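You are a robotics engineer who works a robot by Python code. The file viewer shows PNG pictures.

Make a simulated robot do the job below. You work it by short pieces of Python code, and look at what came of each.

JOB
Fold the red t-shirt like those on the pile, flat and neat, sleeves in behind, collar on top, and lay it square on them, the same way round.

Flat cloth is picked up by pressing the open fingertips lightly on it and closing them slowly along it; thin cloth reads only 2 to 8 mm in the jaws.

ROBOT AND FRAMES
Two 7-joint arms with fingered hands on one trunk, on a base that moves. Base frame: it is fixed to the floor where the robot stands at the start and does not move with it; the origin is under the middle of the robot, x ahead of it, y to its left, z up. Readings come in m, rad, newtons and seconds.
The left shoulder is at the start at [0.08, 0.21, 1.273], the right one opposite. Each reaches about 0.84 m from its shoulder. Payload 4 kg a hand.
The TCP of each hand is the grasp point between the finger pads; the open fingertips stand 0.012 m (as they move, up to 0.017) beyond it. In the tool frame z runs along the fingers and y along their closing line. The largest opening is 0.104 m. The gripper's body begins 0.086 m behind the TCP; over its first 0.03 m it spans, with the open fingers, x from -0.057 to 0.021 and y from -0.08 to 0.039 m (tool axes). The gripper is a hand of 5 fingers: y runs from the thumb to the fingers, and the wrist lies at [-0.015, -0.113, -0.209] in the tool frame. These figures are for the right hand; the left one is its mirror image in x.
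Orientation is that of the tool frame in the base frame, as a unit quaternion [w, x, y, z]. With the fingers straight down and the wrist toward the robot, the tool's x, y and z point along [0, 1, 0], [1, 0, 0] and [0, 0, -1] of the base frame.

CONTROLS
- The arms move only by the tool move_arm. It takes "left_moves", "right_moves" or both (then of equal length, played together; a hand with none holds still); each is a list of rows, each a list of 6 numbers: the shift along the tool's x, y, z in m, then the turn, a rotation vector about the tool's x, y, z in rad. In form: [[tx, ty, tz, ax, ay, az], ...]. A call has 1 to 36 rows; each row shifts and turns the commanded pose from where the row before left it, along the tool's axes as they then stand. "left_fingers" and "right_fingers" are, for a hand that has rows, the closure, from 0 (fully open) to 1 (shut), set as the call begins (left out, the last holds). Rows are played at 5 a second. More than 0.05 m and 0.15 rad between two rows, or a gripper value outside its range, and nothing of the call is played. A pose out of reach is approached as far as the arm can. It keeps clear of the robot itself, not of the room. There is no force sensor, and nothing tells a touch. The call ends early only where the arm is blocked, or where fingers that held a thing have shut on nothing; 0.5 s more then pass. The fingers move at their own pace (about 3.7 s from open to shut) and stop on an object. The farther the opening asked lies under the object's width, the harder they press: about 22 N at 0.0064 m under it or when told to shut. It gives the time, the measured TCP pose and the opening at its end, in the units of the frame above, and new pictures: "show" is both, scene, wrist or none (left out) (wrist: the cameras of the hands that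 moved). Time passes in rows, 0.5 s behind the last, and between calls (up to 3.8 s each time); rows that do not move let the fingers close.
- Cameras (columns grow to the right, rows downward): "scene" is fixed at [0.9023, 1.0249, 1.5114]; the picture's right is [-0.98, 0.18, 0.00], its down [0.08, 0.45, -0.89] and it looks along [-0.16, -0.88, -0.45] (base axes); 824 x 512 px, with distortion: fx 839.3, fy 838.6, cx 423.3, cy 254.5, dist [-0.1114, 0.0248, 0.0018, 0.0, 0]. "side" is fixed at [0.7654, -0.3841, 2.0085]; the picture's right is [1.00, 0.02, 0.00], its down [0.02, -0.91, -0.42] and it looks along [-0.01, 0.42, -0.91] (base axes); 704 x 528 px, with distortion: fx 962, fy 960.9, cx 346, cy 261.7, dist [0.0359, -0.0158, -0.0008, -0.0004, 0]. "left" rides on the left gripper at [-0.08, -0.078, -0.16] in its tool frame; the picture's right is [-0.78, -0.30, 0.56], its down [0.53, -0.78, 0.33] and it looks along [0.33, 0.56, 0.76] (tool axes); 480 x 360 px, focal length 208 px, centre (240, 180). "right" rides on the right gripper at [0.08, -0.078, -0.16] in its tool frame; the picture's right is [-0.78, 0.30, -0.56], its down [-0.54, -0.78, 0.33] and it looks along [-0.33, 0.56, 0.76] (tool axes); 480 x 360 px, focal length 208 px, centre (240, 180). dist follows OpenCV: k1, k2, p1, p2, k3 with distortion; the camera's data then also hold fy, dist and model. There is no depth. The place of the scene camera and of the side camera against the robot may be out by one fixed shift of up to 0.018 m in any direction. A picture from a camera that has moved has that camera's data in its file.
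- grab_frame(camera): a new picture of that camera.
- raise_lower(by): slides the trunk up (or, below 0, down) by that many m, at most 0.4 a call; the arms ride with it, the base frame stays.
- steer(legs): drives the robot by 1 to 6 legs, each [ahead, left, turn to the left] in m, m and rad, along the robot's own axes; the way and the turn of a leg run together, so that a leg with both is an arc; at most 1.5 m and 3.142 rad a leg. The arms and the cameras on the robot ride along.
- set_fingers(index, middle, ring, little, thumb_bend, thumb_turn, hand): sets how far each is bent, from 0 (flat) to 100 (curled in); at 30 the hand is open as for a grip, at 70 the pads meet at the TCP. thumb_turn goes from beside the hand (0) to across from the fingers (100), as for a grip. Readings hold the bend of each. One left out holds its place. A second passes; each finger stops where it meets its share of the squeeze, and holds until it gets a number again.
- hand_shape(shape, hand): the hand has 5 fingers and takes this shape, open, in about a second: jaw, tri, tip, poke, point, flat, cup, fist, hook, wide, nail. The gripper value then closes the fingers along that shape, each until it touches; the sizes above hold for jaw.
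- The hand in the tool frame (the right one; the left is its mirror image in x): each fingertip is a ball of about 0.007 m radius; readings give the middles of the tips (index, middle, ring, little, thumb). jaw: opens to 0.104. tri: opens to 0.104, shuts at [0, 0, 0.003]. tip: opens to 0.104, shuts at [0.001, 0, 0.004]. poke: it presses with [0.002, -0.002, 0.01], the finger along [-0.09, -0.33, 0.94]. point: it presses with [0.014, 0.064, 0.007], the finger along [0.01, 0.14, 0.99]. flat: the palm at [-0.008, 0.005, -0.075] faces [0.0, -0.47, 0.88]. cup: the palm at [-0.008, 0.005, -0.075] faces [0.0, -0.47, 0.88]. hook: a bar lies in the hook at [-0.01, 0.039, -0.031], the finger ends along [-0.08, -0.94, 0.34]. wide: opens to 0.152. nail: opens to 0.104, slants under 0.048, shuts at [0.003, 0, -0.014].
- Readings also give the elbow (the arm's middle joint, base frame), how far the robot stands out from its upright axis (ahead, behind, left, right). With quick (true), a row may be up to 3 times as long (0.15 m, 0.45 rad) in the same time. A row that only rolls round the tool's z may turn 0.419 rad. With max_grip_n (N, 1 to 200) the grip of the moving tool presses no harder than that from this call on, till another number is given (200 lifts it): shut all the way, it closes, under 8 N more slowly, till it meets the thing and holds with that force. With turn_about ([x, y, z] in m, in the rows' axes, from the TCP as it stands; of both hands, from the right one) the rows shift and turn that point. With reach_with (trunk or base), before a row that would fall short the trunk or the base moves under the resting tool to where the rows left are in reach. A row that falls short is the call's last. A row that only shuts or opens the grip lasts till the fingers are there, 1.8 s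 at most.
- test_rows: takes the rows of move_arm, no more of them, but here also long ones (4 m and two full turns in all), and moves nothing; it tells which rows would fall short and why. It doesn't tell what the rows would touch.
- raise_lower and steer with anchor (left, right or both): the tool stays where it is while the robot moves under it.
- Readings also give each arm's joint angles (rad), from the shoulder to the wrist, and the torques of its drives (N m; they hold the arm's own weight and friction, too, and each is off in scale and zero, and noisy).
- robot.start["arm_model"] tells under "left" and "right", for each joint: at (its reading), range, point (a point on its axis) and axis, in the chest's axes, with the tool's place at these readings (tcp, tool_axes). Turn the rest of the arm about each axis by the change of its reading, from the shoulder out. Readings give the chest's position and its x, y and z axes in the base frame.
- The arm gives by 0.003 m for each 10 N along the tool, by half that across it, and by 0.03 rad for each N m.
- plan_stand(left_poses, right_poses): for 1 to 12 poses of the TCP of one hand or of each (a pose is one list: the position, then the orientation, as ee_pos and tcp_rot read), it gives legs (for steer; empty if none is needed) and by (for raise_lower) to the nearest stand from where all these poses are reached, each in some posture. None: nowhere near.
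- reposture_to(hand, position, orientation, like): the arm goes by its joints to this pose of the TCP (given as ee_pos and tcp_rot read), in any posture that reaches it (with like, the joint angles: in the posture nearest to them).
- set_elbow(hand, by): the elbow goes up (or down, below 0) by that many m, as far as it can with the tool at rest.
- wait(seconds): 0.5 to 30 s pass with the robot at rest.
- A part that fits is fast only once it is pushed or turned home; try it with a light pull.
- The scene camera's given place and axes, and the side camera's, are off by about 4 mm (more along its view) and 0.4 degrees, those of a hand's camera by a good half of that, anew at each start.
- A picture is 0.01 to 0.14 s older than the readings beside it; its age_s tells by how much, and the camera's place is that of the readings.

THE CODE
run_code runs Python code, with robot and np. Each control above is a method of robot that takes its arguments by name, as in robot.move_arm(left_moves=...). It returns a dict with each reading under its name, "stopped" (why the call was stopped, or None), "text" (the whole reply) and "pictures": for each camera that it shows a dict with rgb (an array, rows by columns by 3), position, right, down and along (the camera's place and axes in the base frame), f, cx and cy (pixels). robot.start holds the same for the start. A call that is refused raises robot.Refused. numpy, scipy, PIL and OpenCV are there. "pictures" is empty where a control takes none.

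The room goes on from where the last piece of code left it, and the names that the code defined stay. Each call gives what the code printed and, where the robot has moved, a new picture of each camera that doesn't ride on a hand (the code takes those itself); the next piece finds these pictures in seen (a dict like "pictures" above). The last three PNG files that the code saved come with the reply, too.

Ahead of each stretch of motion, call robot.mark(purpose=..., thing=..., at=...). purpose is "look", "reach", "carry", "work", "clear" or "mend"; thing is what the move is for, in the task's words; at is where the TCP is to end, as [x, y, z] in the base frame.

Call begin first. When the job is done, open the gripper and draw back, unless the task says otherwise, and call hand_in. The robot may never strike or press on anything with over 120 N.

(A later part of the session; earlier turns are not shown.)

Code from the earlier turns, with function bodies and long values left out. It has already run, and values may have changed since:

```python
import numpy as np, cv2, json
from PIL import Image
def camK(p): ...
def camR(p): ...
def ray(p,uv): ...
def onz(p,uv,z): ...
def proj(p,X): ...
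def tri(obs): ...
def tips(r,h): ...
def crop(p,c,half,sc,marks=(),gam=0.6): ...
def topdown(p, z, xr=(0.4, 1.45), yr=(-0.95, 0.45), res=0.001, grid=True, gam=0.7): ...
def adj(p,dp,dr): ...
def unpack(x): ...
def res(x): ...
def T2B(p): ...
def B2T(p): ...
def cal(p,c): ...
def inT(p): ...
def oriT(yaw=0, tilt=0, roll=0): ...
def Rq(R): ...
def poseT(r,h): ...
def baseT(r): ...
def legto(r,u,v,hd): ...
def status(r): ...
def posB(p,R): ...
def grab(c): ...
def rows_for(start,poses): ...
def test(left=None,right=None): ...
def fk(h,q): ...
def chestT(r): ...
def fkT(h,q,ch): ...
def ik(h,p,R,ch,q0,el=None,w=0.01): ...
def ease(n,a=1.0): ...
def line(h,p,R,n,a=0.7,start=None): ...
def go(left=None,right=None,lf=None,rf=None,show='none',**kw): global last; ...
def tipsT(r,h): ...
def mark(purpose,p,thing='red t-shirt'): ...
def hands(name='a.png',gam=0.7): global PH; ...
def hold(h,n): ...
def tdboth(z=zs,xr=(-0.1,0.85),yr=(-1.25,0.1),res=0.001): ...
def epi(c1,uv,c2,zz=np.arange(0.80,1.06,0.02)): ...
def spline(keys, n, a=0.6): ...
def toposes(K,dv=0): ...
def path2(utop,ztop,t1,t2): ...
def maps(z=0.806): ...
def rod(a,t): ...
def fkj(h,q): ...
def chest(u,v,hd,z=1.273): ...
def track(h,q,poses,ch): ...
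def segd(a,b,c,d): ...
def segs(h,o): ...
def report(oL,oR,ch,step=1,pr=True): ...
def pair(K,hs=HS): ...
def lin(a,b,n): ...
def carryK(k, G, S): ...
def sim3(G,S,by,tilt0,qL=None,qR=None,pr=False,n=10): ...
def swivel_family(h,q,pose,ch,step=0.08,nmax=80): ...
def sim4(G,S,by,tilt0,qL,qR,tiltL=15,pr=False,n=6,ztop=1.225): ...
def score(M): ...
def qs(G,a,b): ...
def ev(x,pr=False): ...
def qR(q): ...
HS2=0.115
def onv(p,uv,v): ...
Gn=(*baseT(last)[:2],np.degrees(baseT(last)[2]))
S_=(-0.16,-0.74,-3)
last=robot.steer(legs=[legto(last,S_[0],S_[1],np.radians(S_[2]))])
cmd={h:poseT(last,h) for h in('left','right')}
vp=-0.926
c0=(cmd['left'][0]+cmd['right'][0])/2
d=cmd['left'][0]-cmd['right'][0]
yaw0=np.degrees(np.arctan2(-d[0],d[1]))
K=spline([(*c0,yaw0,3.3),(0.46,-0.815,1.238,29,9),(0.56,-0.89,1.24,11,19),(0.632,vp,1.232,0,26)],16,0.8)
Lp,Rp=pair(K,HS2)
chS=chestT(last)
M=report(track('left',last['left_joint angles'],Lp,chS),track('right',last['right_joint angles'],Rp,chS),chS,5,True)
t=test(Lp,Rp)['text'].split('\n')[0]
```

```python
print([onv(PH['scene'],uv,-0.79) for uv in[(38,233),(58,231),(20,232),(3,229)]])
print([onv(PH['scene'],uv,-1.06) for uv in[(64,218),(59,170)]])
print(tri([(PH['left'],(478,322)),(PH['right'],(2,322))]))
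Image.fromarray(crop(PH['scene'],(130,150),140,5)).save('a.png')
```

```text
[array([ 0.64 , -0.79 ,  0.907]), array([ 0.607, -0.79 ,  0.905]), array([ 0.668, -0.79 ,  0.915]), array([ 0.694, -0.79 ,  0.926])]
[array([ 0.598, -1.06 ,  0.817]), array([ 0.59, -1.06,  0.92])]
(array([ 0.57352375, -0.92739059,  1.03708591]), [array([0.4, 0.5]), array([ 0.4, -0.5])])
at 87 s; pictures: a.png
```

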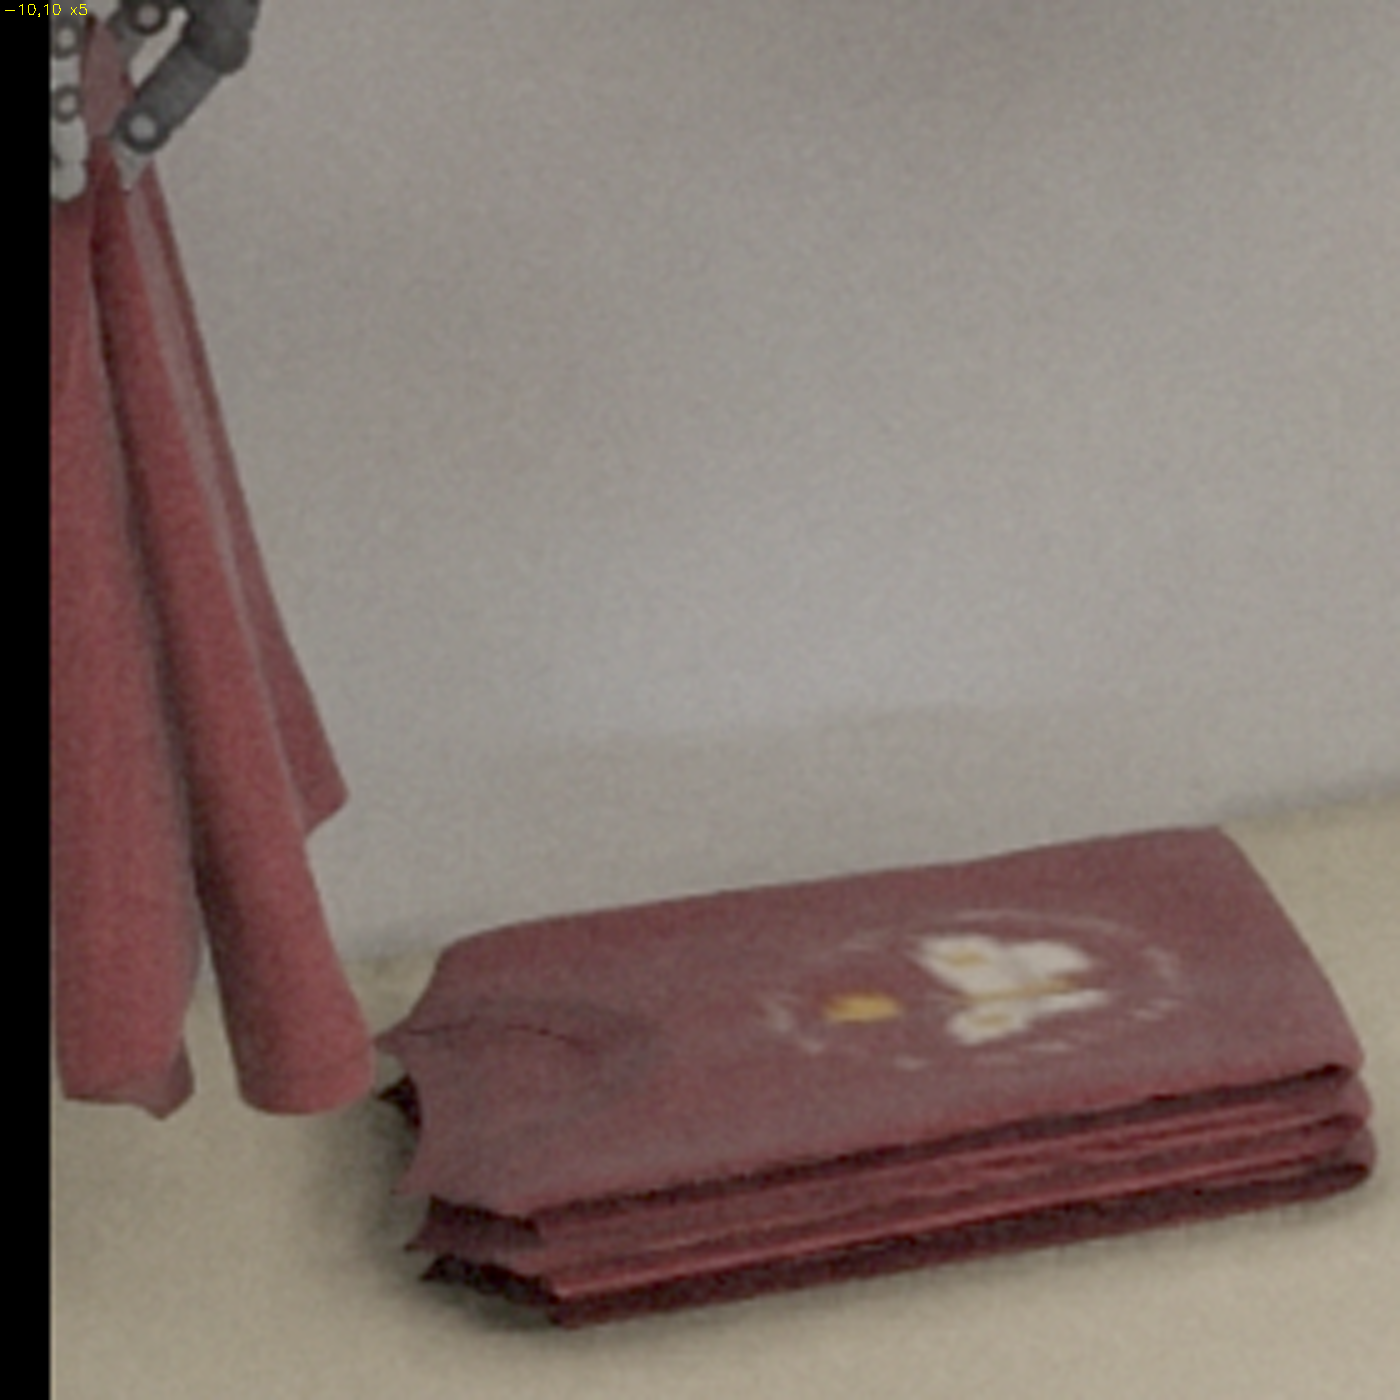

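```python
keys=[(0.632,vp,1.232,0,26),(0.612,vp,1.195,0,26),(0.575,vp,1.166,0,25.5),(0.50,vp,1.115,0,25),(0.43,vp,1.055,0,24.5)]
K=spline(keys,15,0.5); Lp,Rp=pair(K,HS2)
M=report(track('left',last['left_joint angles'],Lp,chS),track('right',last['right_joint angles'],Rp,chS),chS,5,True)
t=test(Lp,Rp)['text'].split('\n')[0]; print(t)
if t.startswith('every') and M[:,4].min()>-1.1:
    mark('carry',Lp[-1][0]); r=go(Lp,Rp); hands()
    Image.fromarray(crop(PH['scene'],(165,170),130,5)).save('b.png')
```

```text
0 L [-0.2   1.5  -1.88  0.5   0.72 -0.73  1.34] [ 0.23 -0.59  1.43] R [ 0.23  1.03 -0.22  0.8   0.36 -0.72 -0.18] [ 0.15 -1.03  1.27] [ 0.46  0.77  0.23  0.23 -1.06  1.27  0.  ]
5 L [-0.09  1.45 -1.97  0.85  0.5  -0.88  1.68] [ 0.23 -0.56  1.41] R [ 0.3   0.74 -0.23  1.1   0.34 -0.74 -0.2 ] [ 0.09 -1.02  1.21] [ 0.6   1.06  0.23  0.23 -1.06  1.21  0.  ]
10 L [-0.04  1.36 -2.05  1.14  0.32 -1.1   1.94] [ 0.23 -0.54  1.39] R [ 0.4   0.4  -0.24  1.39  0.37 -0.72 -0.3 ] [ 0.   -1.    1.16] [ 0.52  1.18  0.23  0.23 -1.06  1.16  0.  ]
14 L [-0.05  1.27 -2.1   1.21  0.23 -1.19  2.05] [ 0.22 -0.54  1.36] R [ 0.46  0.23 -0.24  1.46  0.43 -0.66 -0.43] [-0.05 -0.98  1.14] [ 0.47  1.1   0.23  0.23 -1.06  1.14  0.  ]
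every row is in reach
t 91.6 stopped None base [-0.158 -0.742 -0.048] chest z 1.441
  left [ 0.4295 -0.8113  1.0561] z [ 0.414 -0.    -0.91 ] y [0.91  0.003 0.414] gap 0.0 elbow [ 0.222 -0.544  1.365] q [-0.049, 1.279, -2.101, 1.222, 0.237, -1.201, 2.058]
  right [ 0.4287 -1.0415  1.0559] z [ 0.419 -0.001 -0.908] y [0.908 0.002 0.419] gap 0.0 elbow [-0.05  -0.979  1.144] q [0.45, 0.218, -0.23, 1.478, 0.436, -0.663, -0.44]
  err left [-0.5 -0.3  1.1] [-0.001  0.001  0.002] tq [0.22, 9.08, 2.9, -0.31, -0.98, -0.42, -0.09]
  err right [-1.3 -0.5  0.9] [-0.002 -0.005  0.001] tq [0.02, 8.08, 0.65, 5.96, 0.39, 1.29, -0.08]
at 92 s; pictures: scene, side, a.png, b.png
```

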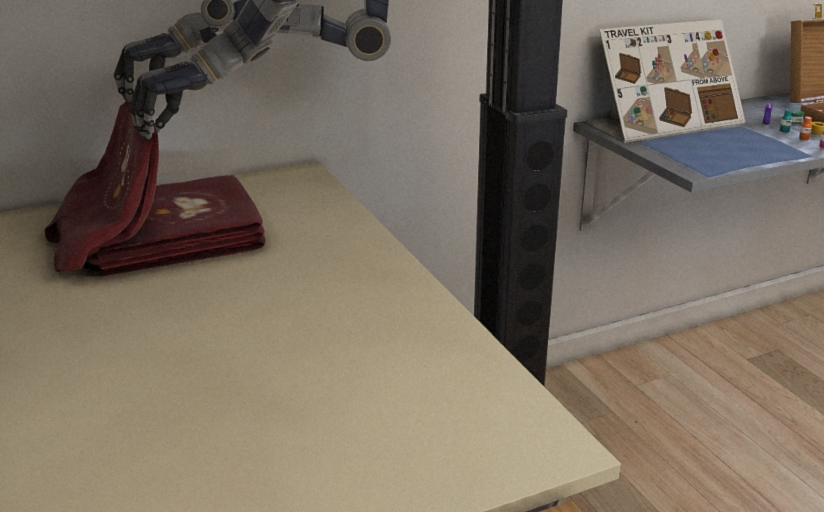

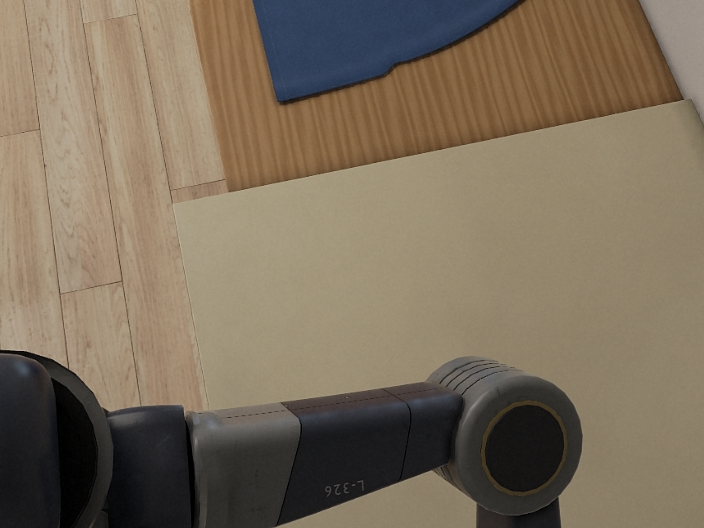

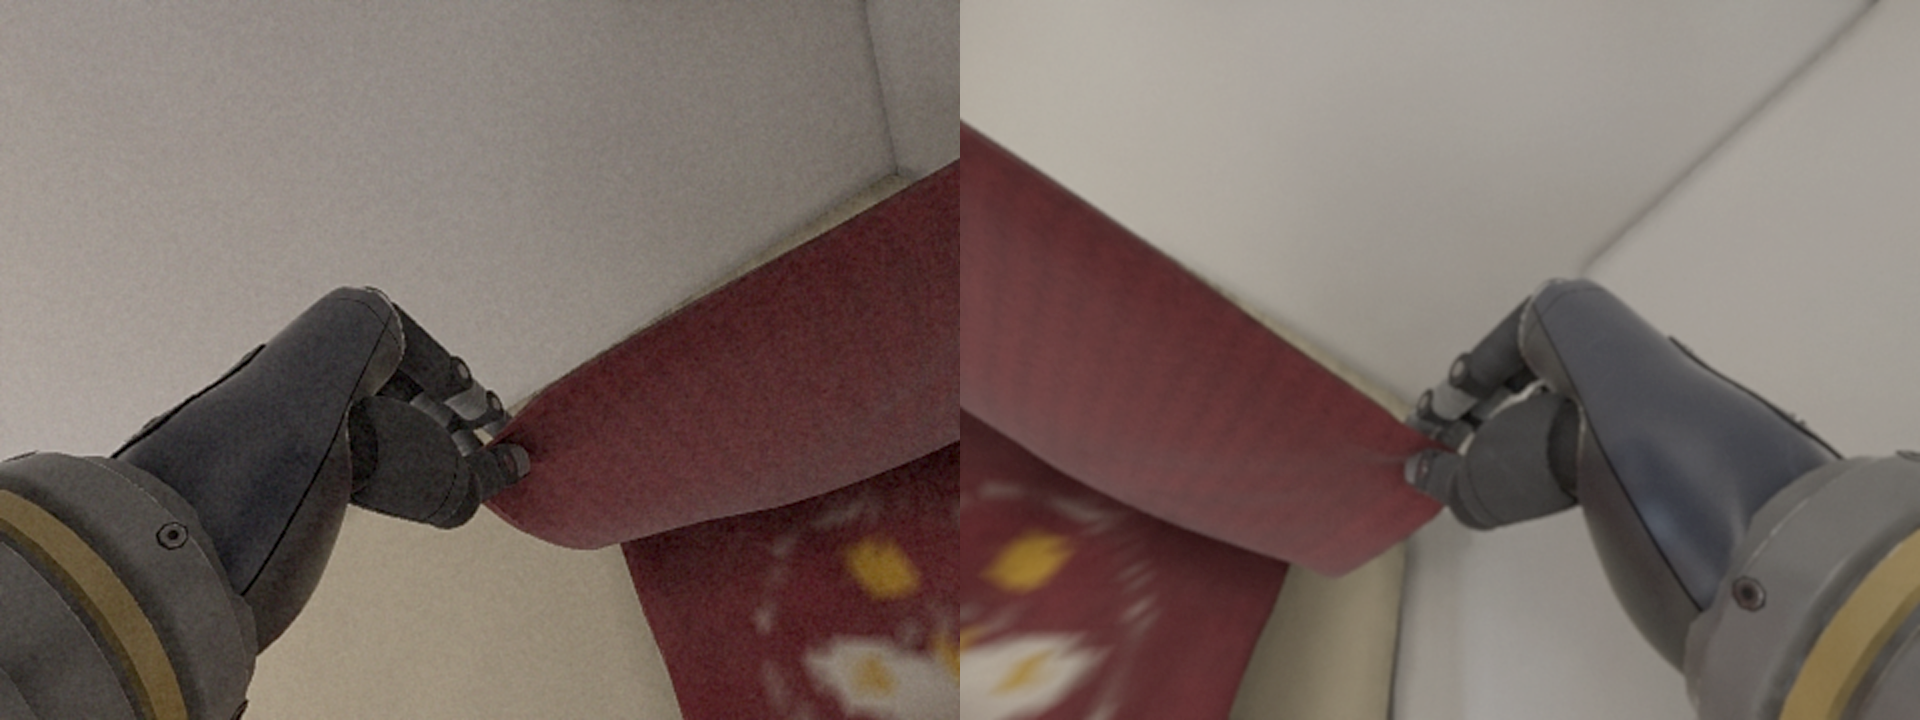

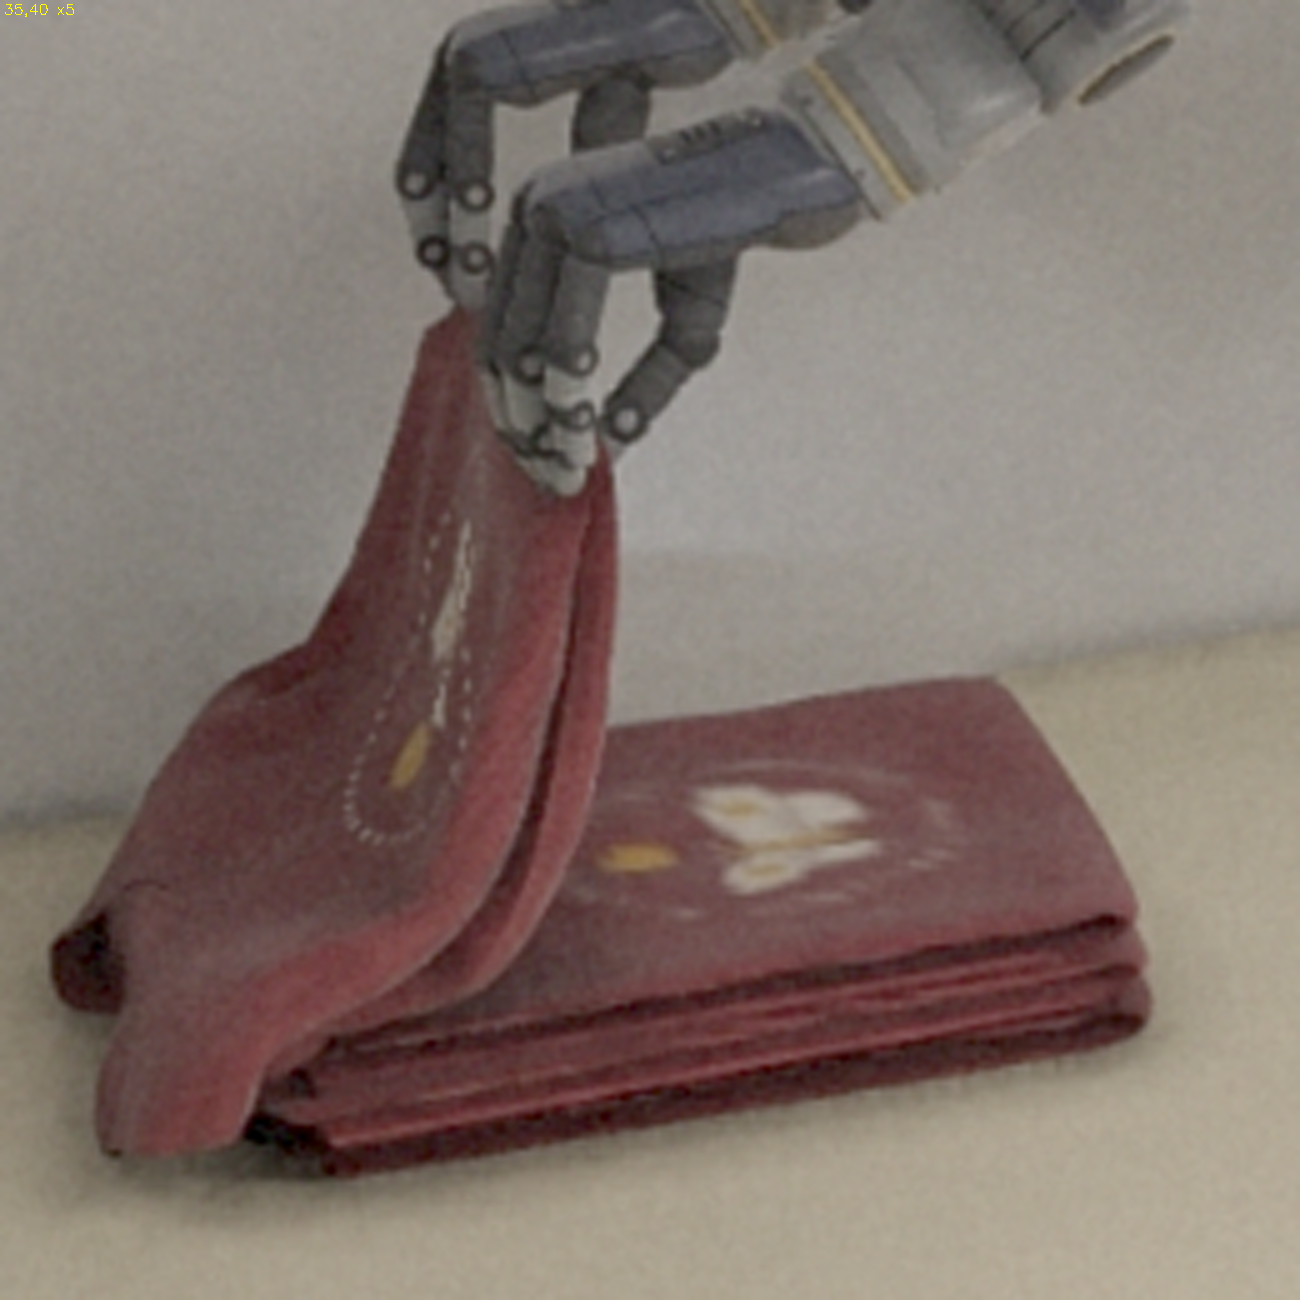

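```python
keys=[(0.43,vp,1.055,0,24.5),(0.37,vp,1.02,0,24.5),(0.31,vp,0.96,0,25),(0.277,vp,0.91,0,25),(0.265,vp,0.892,0,25)]
K=spline(keys,16,0.5); Lp,Rp=pair(K,HS2)
M=report(track('left',last['left_joint angles'],Lp,chS),track('right',last['right_joint angles'],Rp,chS),chS,5,True)
t=test(Lp,Rp)['text'].split('\n')[0]; print(t)
if t.startswith('every') and M[:,4].min()>-1.1:
    mark('carry',Lp[-1][0]); r=go(Lp,Rp); hands()
    Image.fromarray(crop(PH['scene'],(165,200),130,5)).save('b.png')
```

```text
0 L [-0.05  1.27 -2.11  1.23  0.23 -1.21  2.07] [ 0.22 -0.55  1.36] R [ 0.46  0.2  -0.23  1.48  0.45 -0.66 -0.46] [-0.05 -0.98  1.14] [ 0.46  1.08  0.23  0.23 -1.06  1.14  0.  ]
5 L [-0.09  1.16 -2.16  1.3   0.15 -1.35  2.19] [ 0.21 -0.55  1.33] R [ 0.54 -0.01 -0.2   1.56  0.62 -0.6  -0.72] [-0.11 -0.94  1.14] [ 0.4   1.    0.23  0.21 -1.06  1.14  0.  ]
10 L [-0.2   0.97 -2.22  1.2   0.05 -1.42  2.33] [ 0.18 -0.58  1.28] R [ 0.56 -0.18 -0.1   1.48  1.04 -0.52 -1.25] [-0.15 -0.91  1.15] [ 0.35  0.97  0.23  0.17 -1.06  1.15  0.  ]
15 L [-0.31  0.83 -2.21  1.02  0.01 -1.41  2.42] [ 0.15 -0.6   1.25] R [ 0.58 -0.22 -0.04  1.32  1.39 -0.52 -1.68] [-0.16 -0.9   1.15] [ 0.35  0.93  0.22  0.17 -1.06  1.15  0.  ]
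every row is in reach
t 95.2 stopped None base [-0.158 -0.742 -0.048] chest z 1.4407
  left [ 0.2641 -0.8114  0.8934] z [ 0.423  0.003 -0.906] y [0.906 0.002 0.423] gap 0.0 elbow [ 0.15  -0.597  1.245] q [-0.305, 0.822, -2.204, 1.025, 0.003, -1.417, 2.412]
  right [ 0.2635 -1.0418  0.8927] z [ 0.419 -0.001 -0.908] y [0.908 0.    0.419] gap 0.0 elbow [-0.161 -0.903  1.153] q [0.559, -0.227, -0.024, 1.332, 1.379, -0.511, -1.66]
  err left [-0.9 -0.4  1.4] [ 0.002 -0.001  0.003] tq [-0.09, 6.67, 1.86, 1.23, -0.75, -0.56, 0.06]
  err right [-1.5 -0.8  0.7] [-0.001  0.004 -0.001] tq [0.06, 1.45, 0.02, 5.25, 0.67, 0.2, -0.1]
at 95 s; pictures: scene, side, a.png, b.png
```

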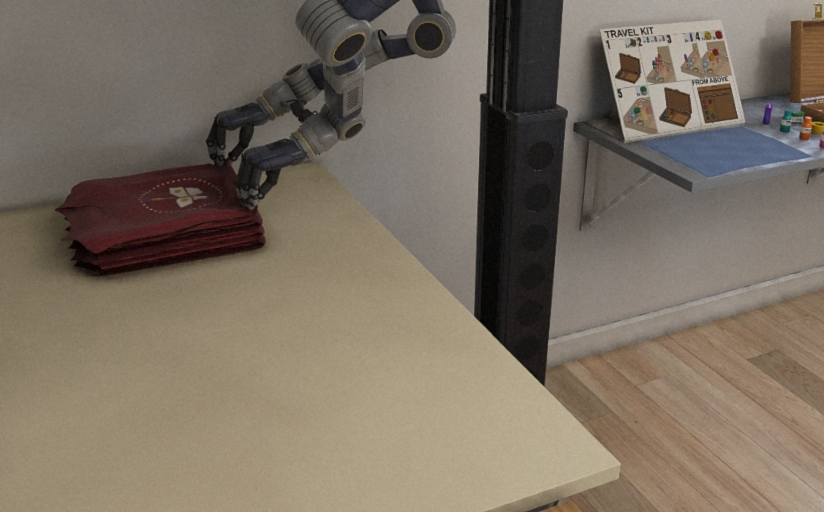

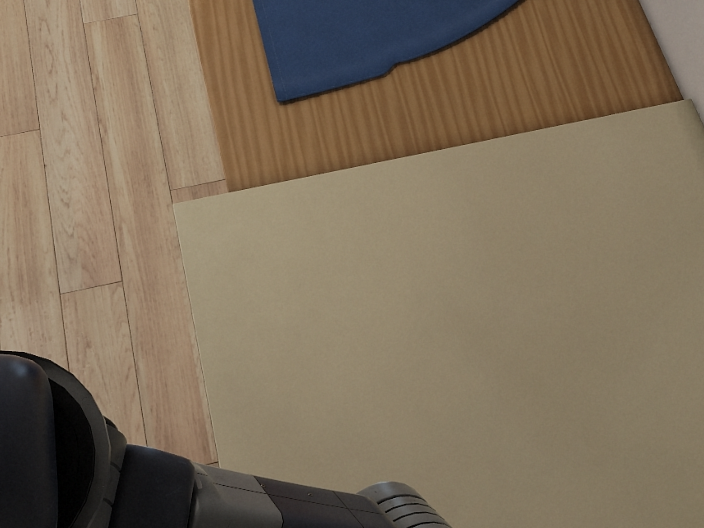

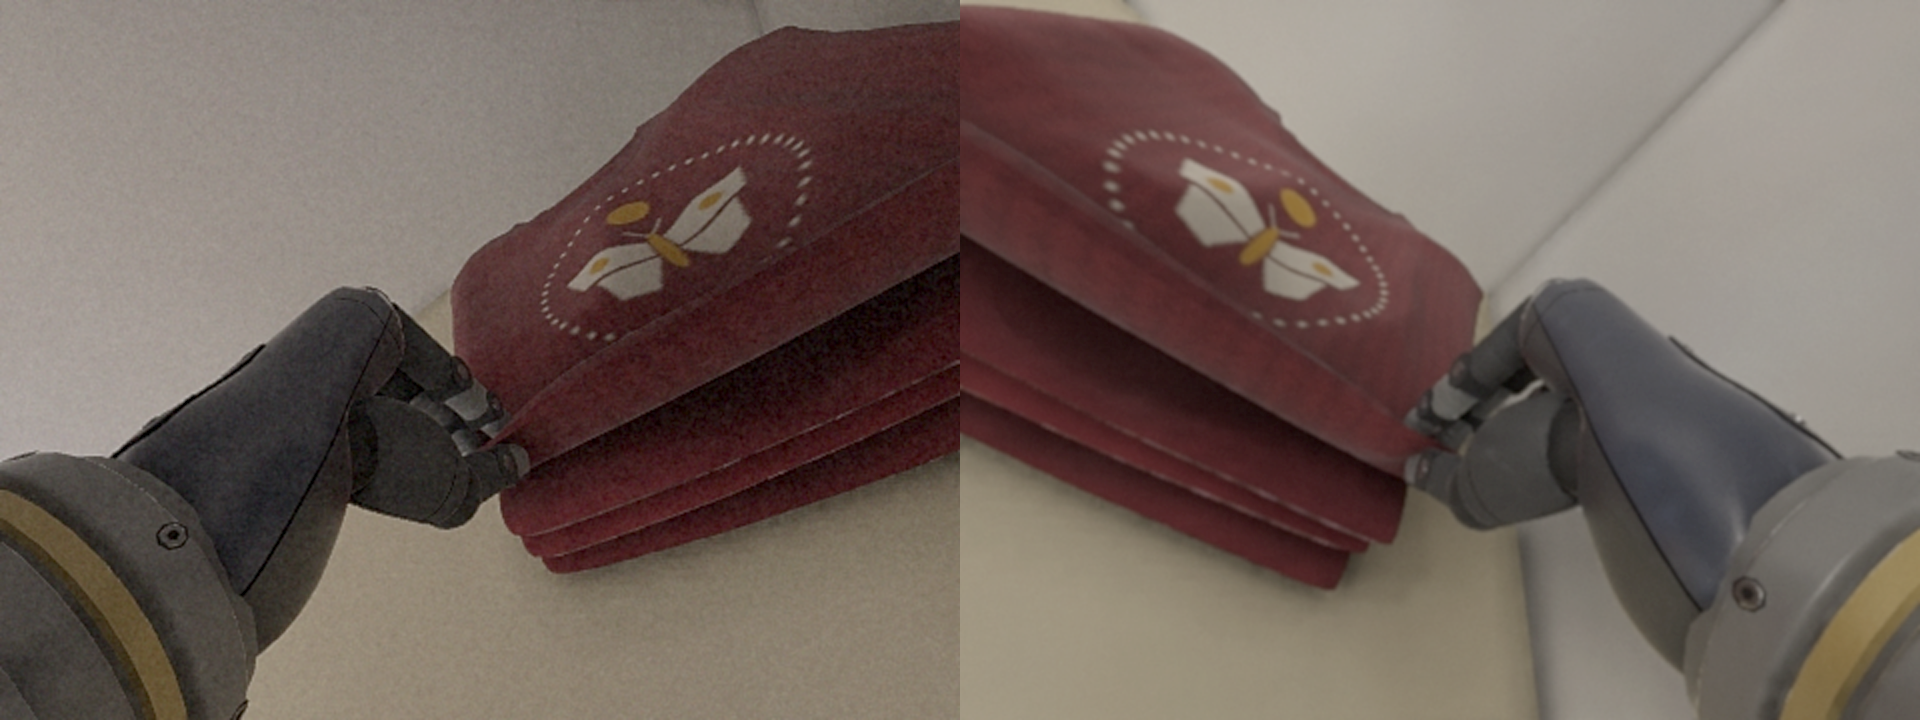

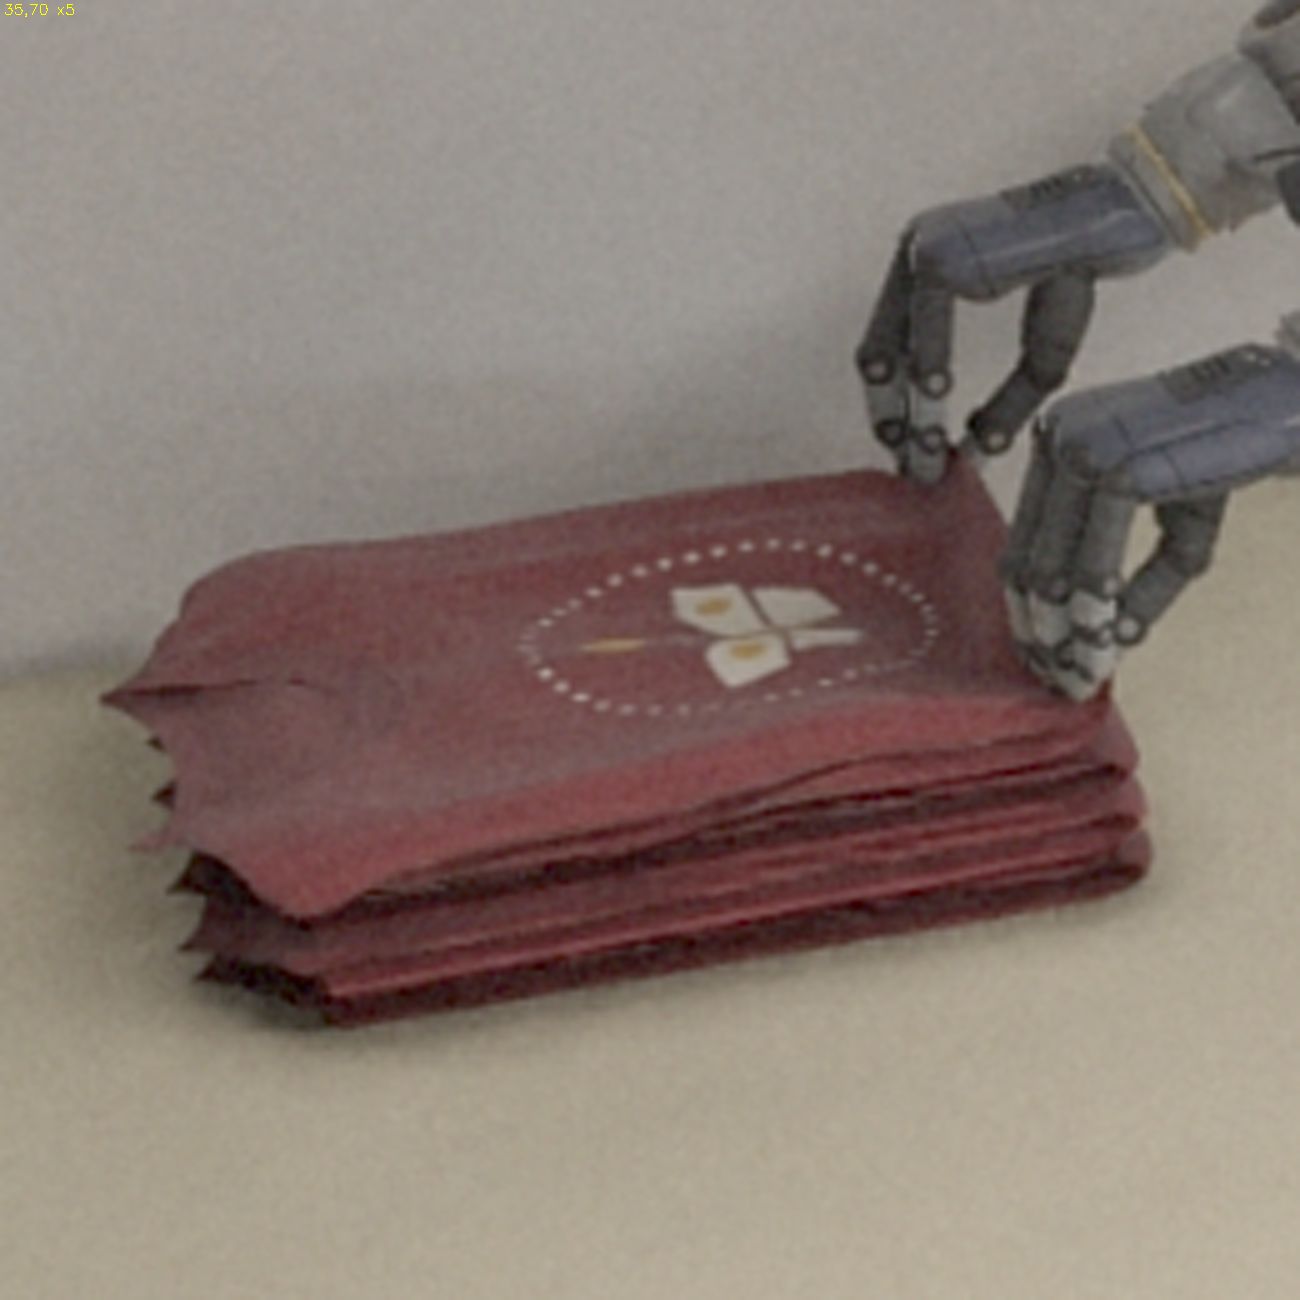

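```python
print('sun',tri([(PH['left'],(313.8,106.3)),(PH['right'],(168.5,103.8)),(PH['scene'],(35+612/5-.5,70+647/5-.5))]))
print('sun hands',tri([(PH['left'],(313.8,106.3)),(PH['right'],(168.5,103.8))]))
print('wingL',tri([(PH['left'],(299.8,133.3)),(PH['right'],(129.8,92.8))]))
print('wingR',tri([(PH['left'],(355,100.8)),(PH['right'],(181.3,134.3))]))
for n,uv,v in[('tipR',(100,699),-1.004),('tipL',(130,850),-0.848),('pile tipR',(148,742),-1.004),('pile tipL',(168,889),-0.848),('shL',(310,917),-0.788)]:
    print(n,onv(PH['scene'],(35+uv[0]/5-.5,70+uv[1]/5-.5),v))
```

```text
sun (array([ 0.41918659, -0.92756816,  0.87625147]), [array([-1.3, -0. ]), array([1.4, 0.7]), array([0.6, 0.6])])
sun hands (array([ 0.40592346, -0.92727619,  0.88134224]), [array([-0.1, -0.2]), array([-0.1,  0.2])])
wingL (array([ 0.36417459, -0.89360337,  0.88239009]), [array([-0.4, -0.5]), array([-0.4,  0.6])])
wingR (array([ 0.36801495, -0.96187535,  0.87438644]), [array([-0.5, -0.8]), array([-0.5,  0.7])])
tipR [ 0.611 -1.004  0.861]
tipL [ 0.608 -0.848  0.863]
pile tipR [ 0.597 -1.004  0.84 ]
pile tipL [ 0.597 -0.848  0.845]
shL [ 0.551 -0.788  0.851]
at 95 s; pictures: none, as the robot has not moved
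```

```python
K=spline([(0.265,vp,0.892,0,25),(0.258,vp,0.885,0,27),(0.254,vp,0.880,0,29)],4,0.6); Lp,Rp=pair(K,HS2)
K2=np.array([(0.254-0.0015*i,vp,0.880+0.0008*i,0,29) for i in range(1,8)]); L2,R2=pair(K2,HS2)
t=test(Lp+L2,Rp+R2)['text'].split('\n')[0]; print(t)
if t.startswith('every'):
    mark('carry',Lp[-1][0]); r=go(Lp,Rp)
    mark('clear',L2[-1][0]); r=go(L2,R2,0.45,0.45); hands()
    Image.fromarray(crop(PH['scene'],(165,200),130,5)).save('b.png')
```

```text
every row is in reach
t 96.5 stopped None base [-0.158 -0.742 -0.048] chest z 1.4407
  left [ 0.2536 -0.8108  0.882 ] z [ 0.486  0.    -0.874] y [0.874 0.003 0.486] gap 0.0 elbow [ 0.13  -0.601  1.225] q [-0.36, 0.733, -2.159, 0.932, -0.093, -1.456, 2.445]
  right [ 0.2534 -1.0423  0.8819] z [ 0.486 -0.    -0.874] y [0.874 0.001 0.486] gap 0.0 elbow [-0.16  -0.897  1.154] q [0.614, -0.239, -0.014, 1.244, 1.658, -0.585, -1.977]
  err left [-0.4  0.2  2. ] [-0.001 -0.001  0.003] tq [-0.31, 5.18, 1.27, 2.37, -0.18, -0.29, -0.08]
  err right [-0.6 -1.3  1.9] [-0.001 -0.001  0.   ] tq [0.22, 0.56, 0.13, 3.85, 0.41, 0.12, -0.16]
t 98.5 stopped None base [-0.158 -0.742 -0.048] chest z 1.4406
  left [ 0.2427 -0.8111  0.8865] z [ 0.482 -0.    -0.876] y [0.876 0.005 0.482] gap 0.0575 elbow [ 0.13  -0.599  1.225] q [-0.353, 0.731, -2.157, 0.972, -0.094, -1.492, 2.438]
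  right [ 0.2424 -1.0419  0.8858] z [ 0.484 -0.002 -0.875] y [ 0.875 -0.     0.484] gap 0.058 elbow [-0.167 -0.891  1.157] q [0.614, -0.271, 0.007, 1.283, 1.635, -0.604, -1.958]
  err left [-0.8 -0.1  0.9] [-0.003  0.004  0.004] tq [-0.12, 6.45, 1.77, 1.28, -0.86, -0.64, -0.03]
  err right [-1.1 -0.9  0.2] [-0.002  0.001 -0.001] tq [-0.25, 1.47, 0.16, 5.82, 0.7, -0.36, -0.02]
at 98 s; pictures: scene, side, a.png, b.png
```

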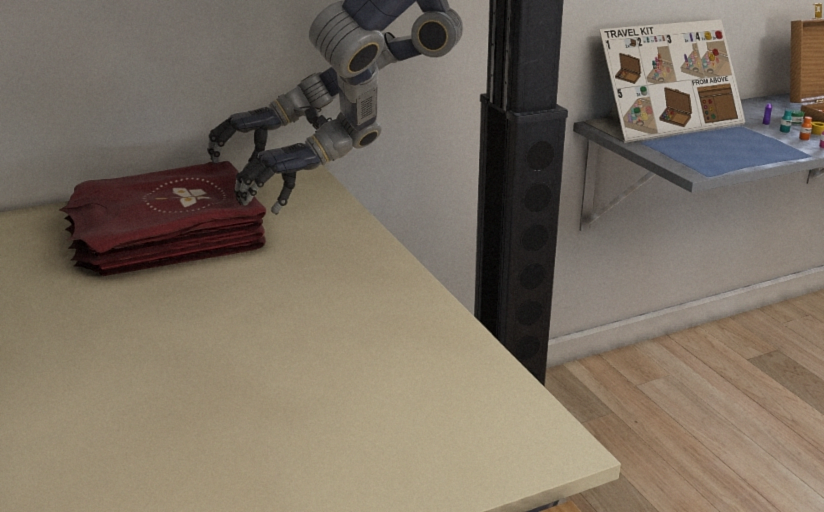

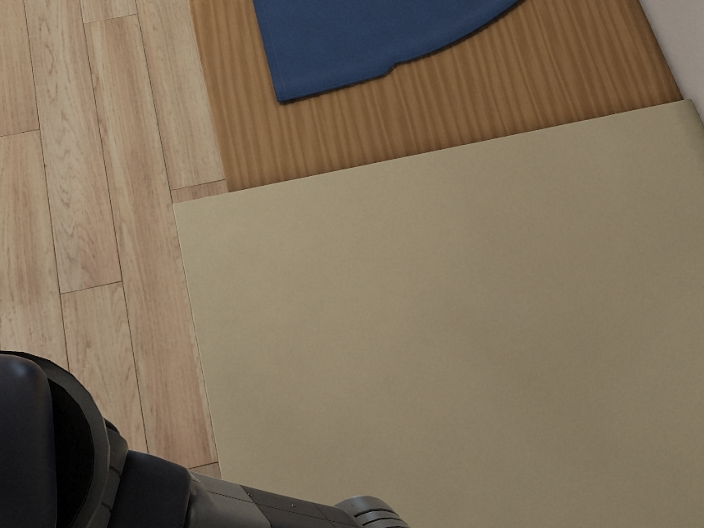

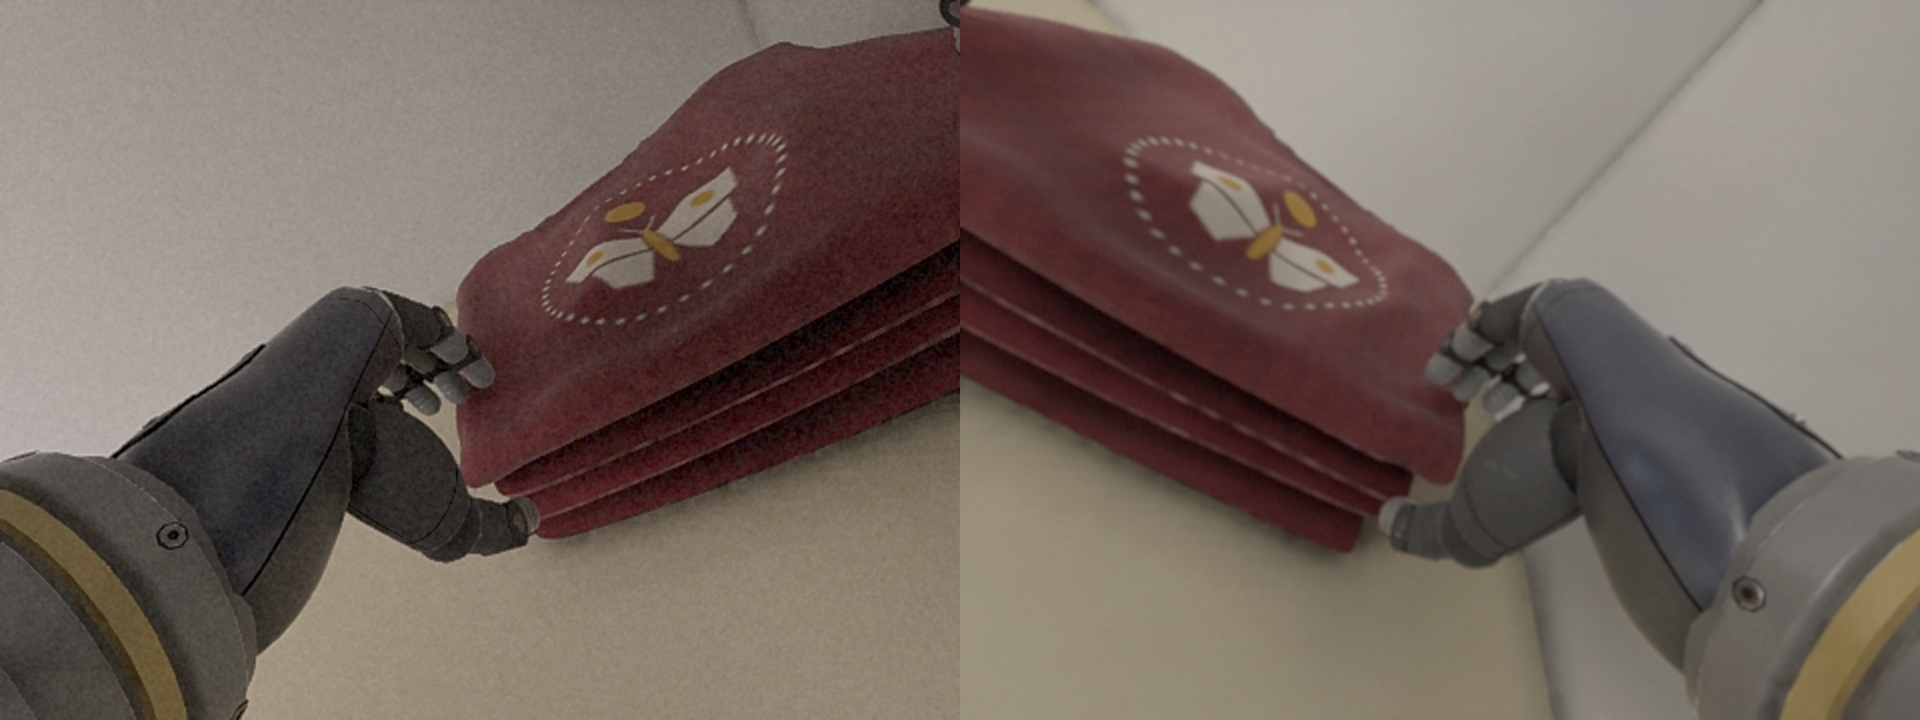

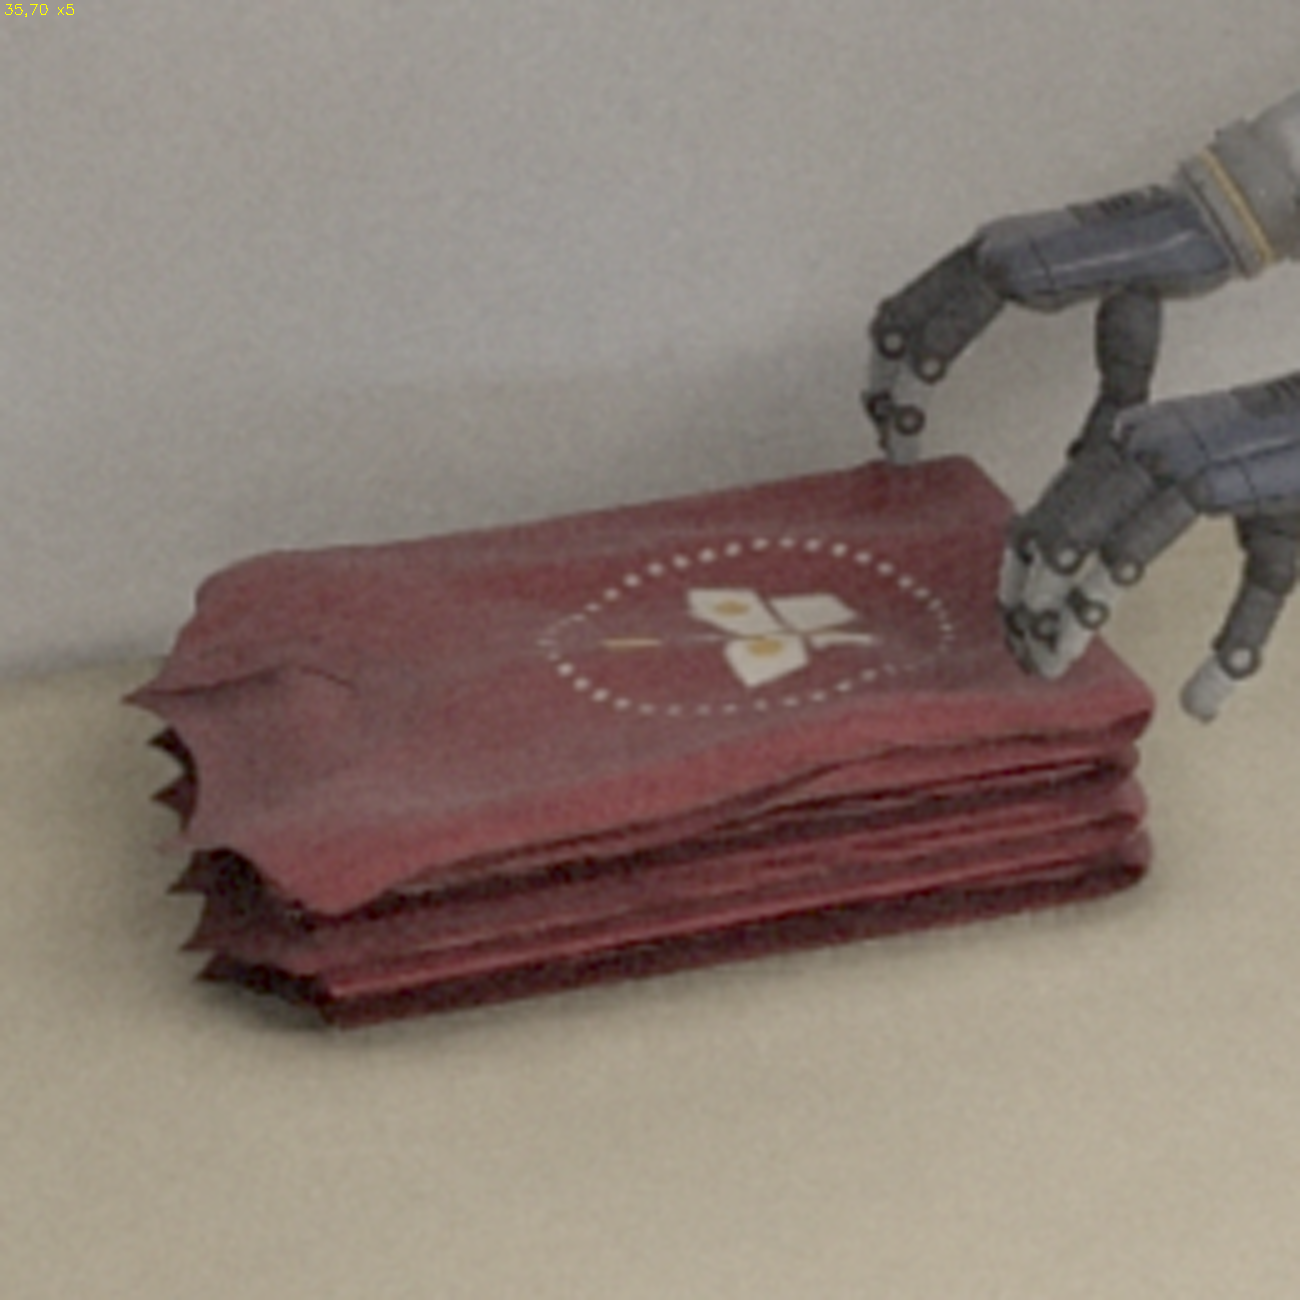

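```python
K=spline([tuple(K2[-1]),(0.228,vp,0.92,0,26),(0.21,vp,1.0,0,16),(0.20,vp,1.10,0,4)],12,0.6); Lp,Rp=pair(K,HS2)
M=report(track('left',last['left_joint angles'],Lp,chS),track('right',last['right_joint angles'],Rp,chS),chS,4,True)
t=test(Lp,Rp)['text'].split('\n')[0]; print(t)
if t.startswith('every') and M[:,4].min()>-1.1:
    mark('clear',Lp[-1][0]); r=go(Lp,Rp,0.0,0.0); hands()
    Image.fromarray(crop(PH['scene'],(165,200),130,5)).save('b.png')
    Image.fromarray(np.hstack([topdown(PH[c],0.872,(0.15,0.7),(-1.15,-0.7),0.0007) for c in('left','right','scene')])).save('td1.png')
```

```text
0 L [-0.33  0.75 -2.16  1.03 -0.09 -1.51  2.42] [ 0.14 -0.6   1.23] R [ 0.6  -0.29  0.02  1.33  1.58 -0.6  -1.89] [-0.17 -0.89  1.16] [ 0.4   0.86  0.22  0.15 -1.06  1.16  0.  ]
4 L [-0.16  0.9  -2.14  1.44  0.02 -1.64  2.26] [ 0.17 -0.57  1.26] R [ 0.55 -0.4   0.06  1.74  0.96 -0.69 -1.2 ] [-0.2  -0.88  1.17] [ 0.37  0.75  0.21  0.15 -1.06  1.17  0.  ]
8 L [-0.04  1.07 -1.95  1.77  0.28 -1.72  2.05] [ 0.2  -0.54  1.3 ] R [ 0.58 -0.31 -0.    2.1   0.48 -1.14 -0.68] [-0.18 -0.89  1.16] [ 0.29  0.46  0.22  0.15 -1.06  1.16  0.  ]
11 L [-0.01  1.14 -1.81  1.85  0.43 -1.76  1.95] [ 0.21 -0.53  1.32] R [ 0.56 -0.17 -0.03  2.2   0.37 -1.42 -0.52] [-0.14 -0.91  1.15] [ 0.24  0.36  0.23  0.18 -1.06  1.15  0.  ]
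every row is in reach
t 101.9 stopped None base [-0.158 -0.742 -0.048] chest z 1.4402
  left [ 0.1991 -0.8115  1.1008] z [ 0.071 -0.    -0.997] y [ 0.997 -0.002  0.071] gap 0.0978 elbow [ 0.206 -0.529  1.319] q [-0.005, 1.138, -1.81, 1.859, 0.424, -1.772, 1.944]
  right [ 0.1993 -1.0421  1.1004] z [ 0.068 -0.003 -0.998] y [ 0.998 -0.006  0.068] gap 0.0966 elbow [-0.145 -0.912  1.148] q [0.595, -0.168, -0.063, 2.211, 0.358, -1.424, -0.518]
  err left [-0.9 -0.5  0.8] [-0.    -0.001 -0.002] tq [-0.04, 6.16, 2.71, 2.04, -0.96, -0.17, 0.06]
  err right [-0.7 -1.1  0.4] [-0.003  0.002 -0.006] tq [-0.43, 2.52, -0.03, 5.02, 0.59, 0.8, -0.05]
at 102 s; pictures: scene, side, a.png, b.png, td1.png
```

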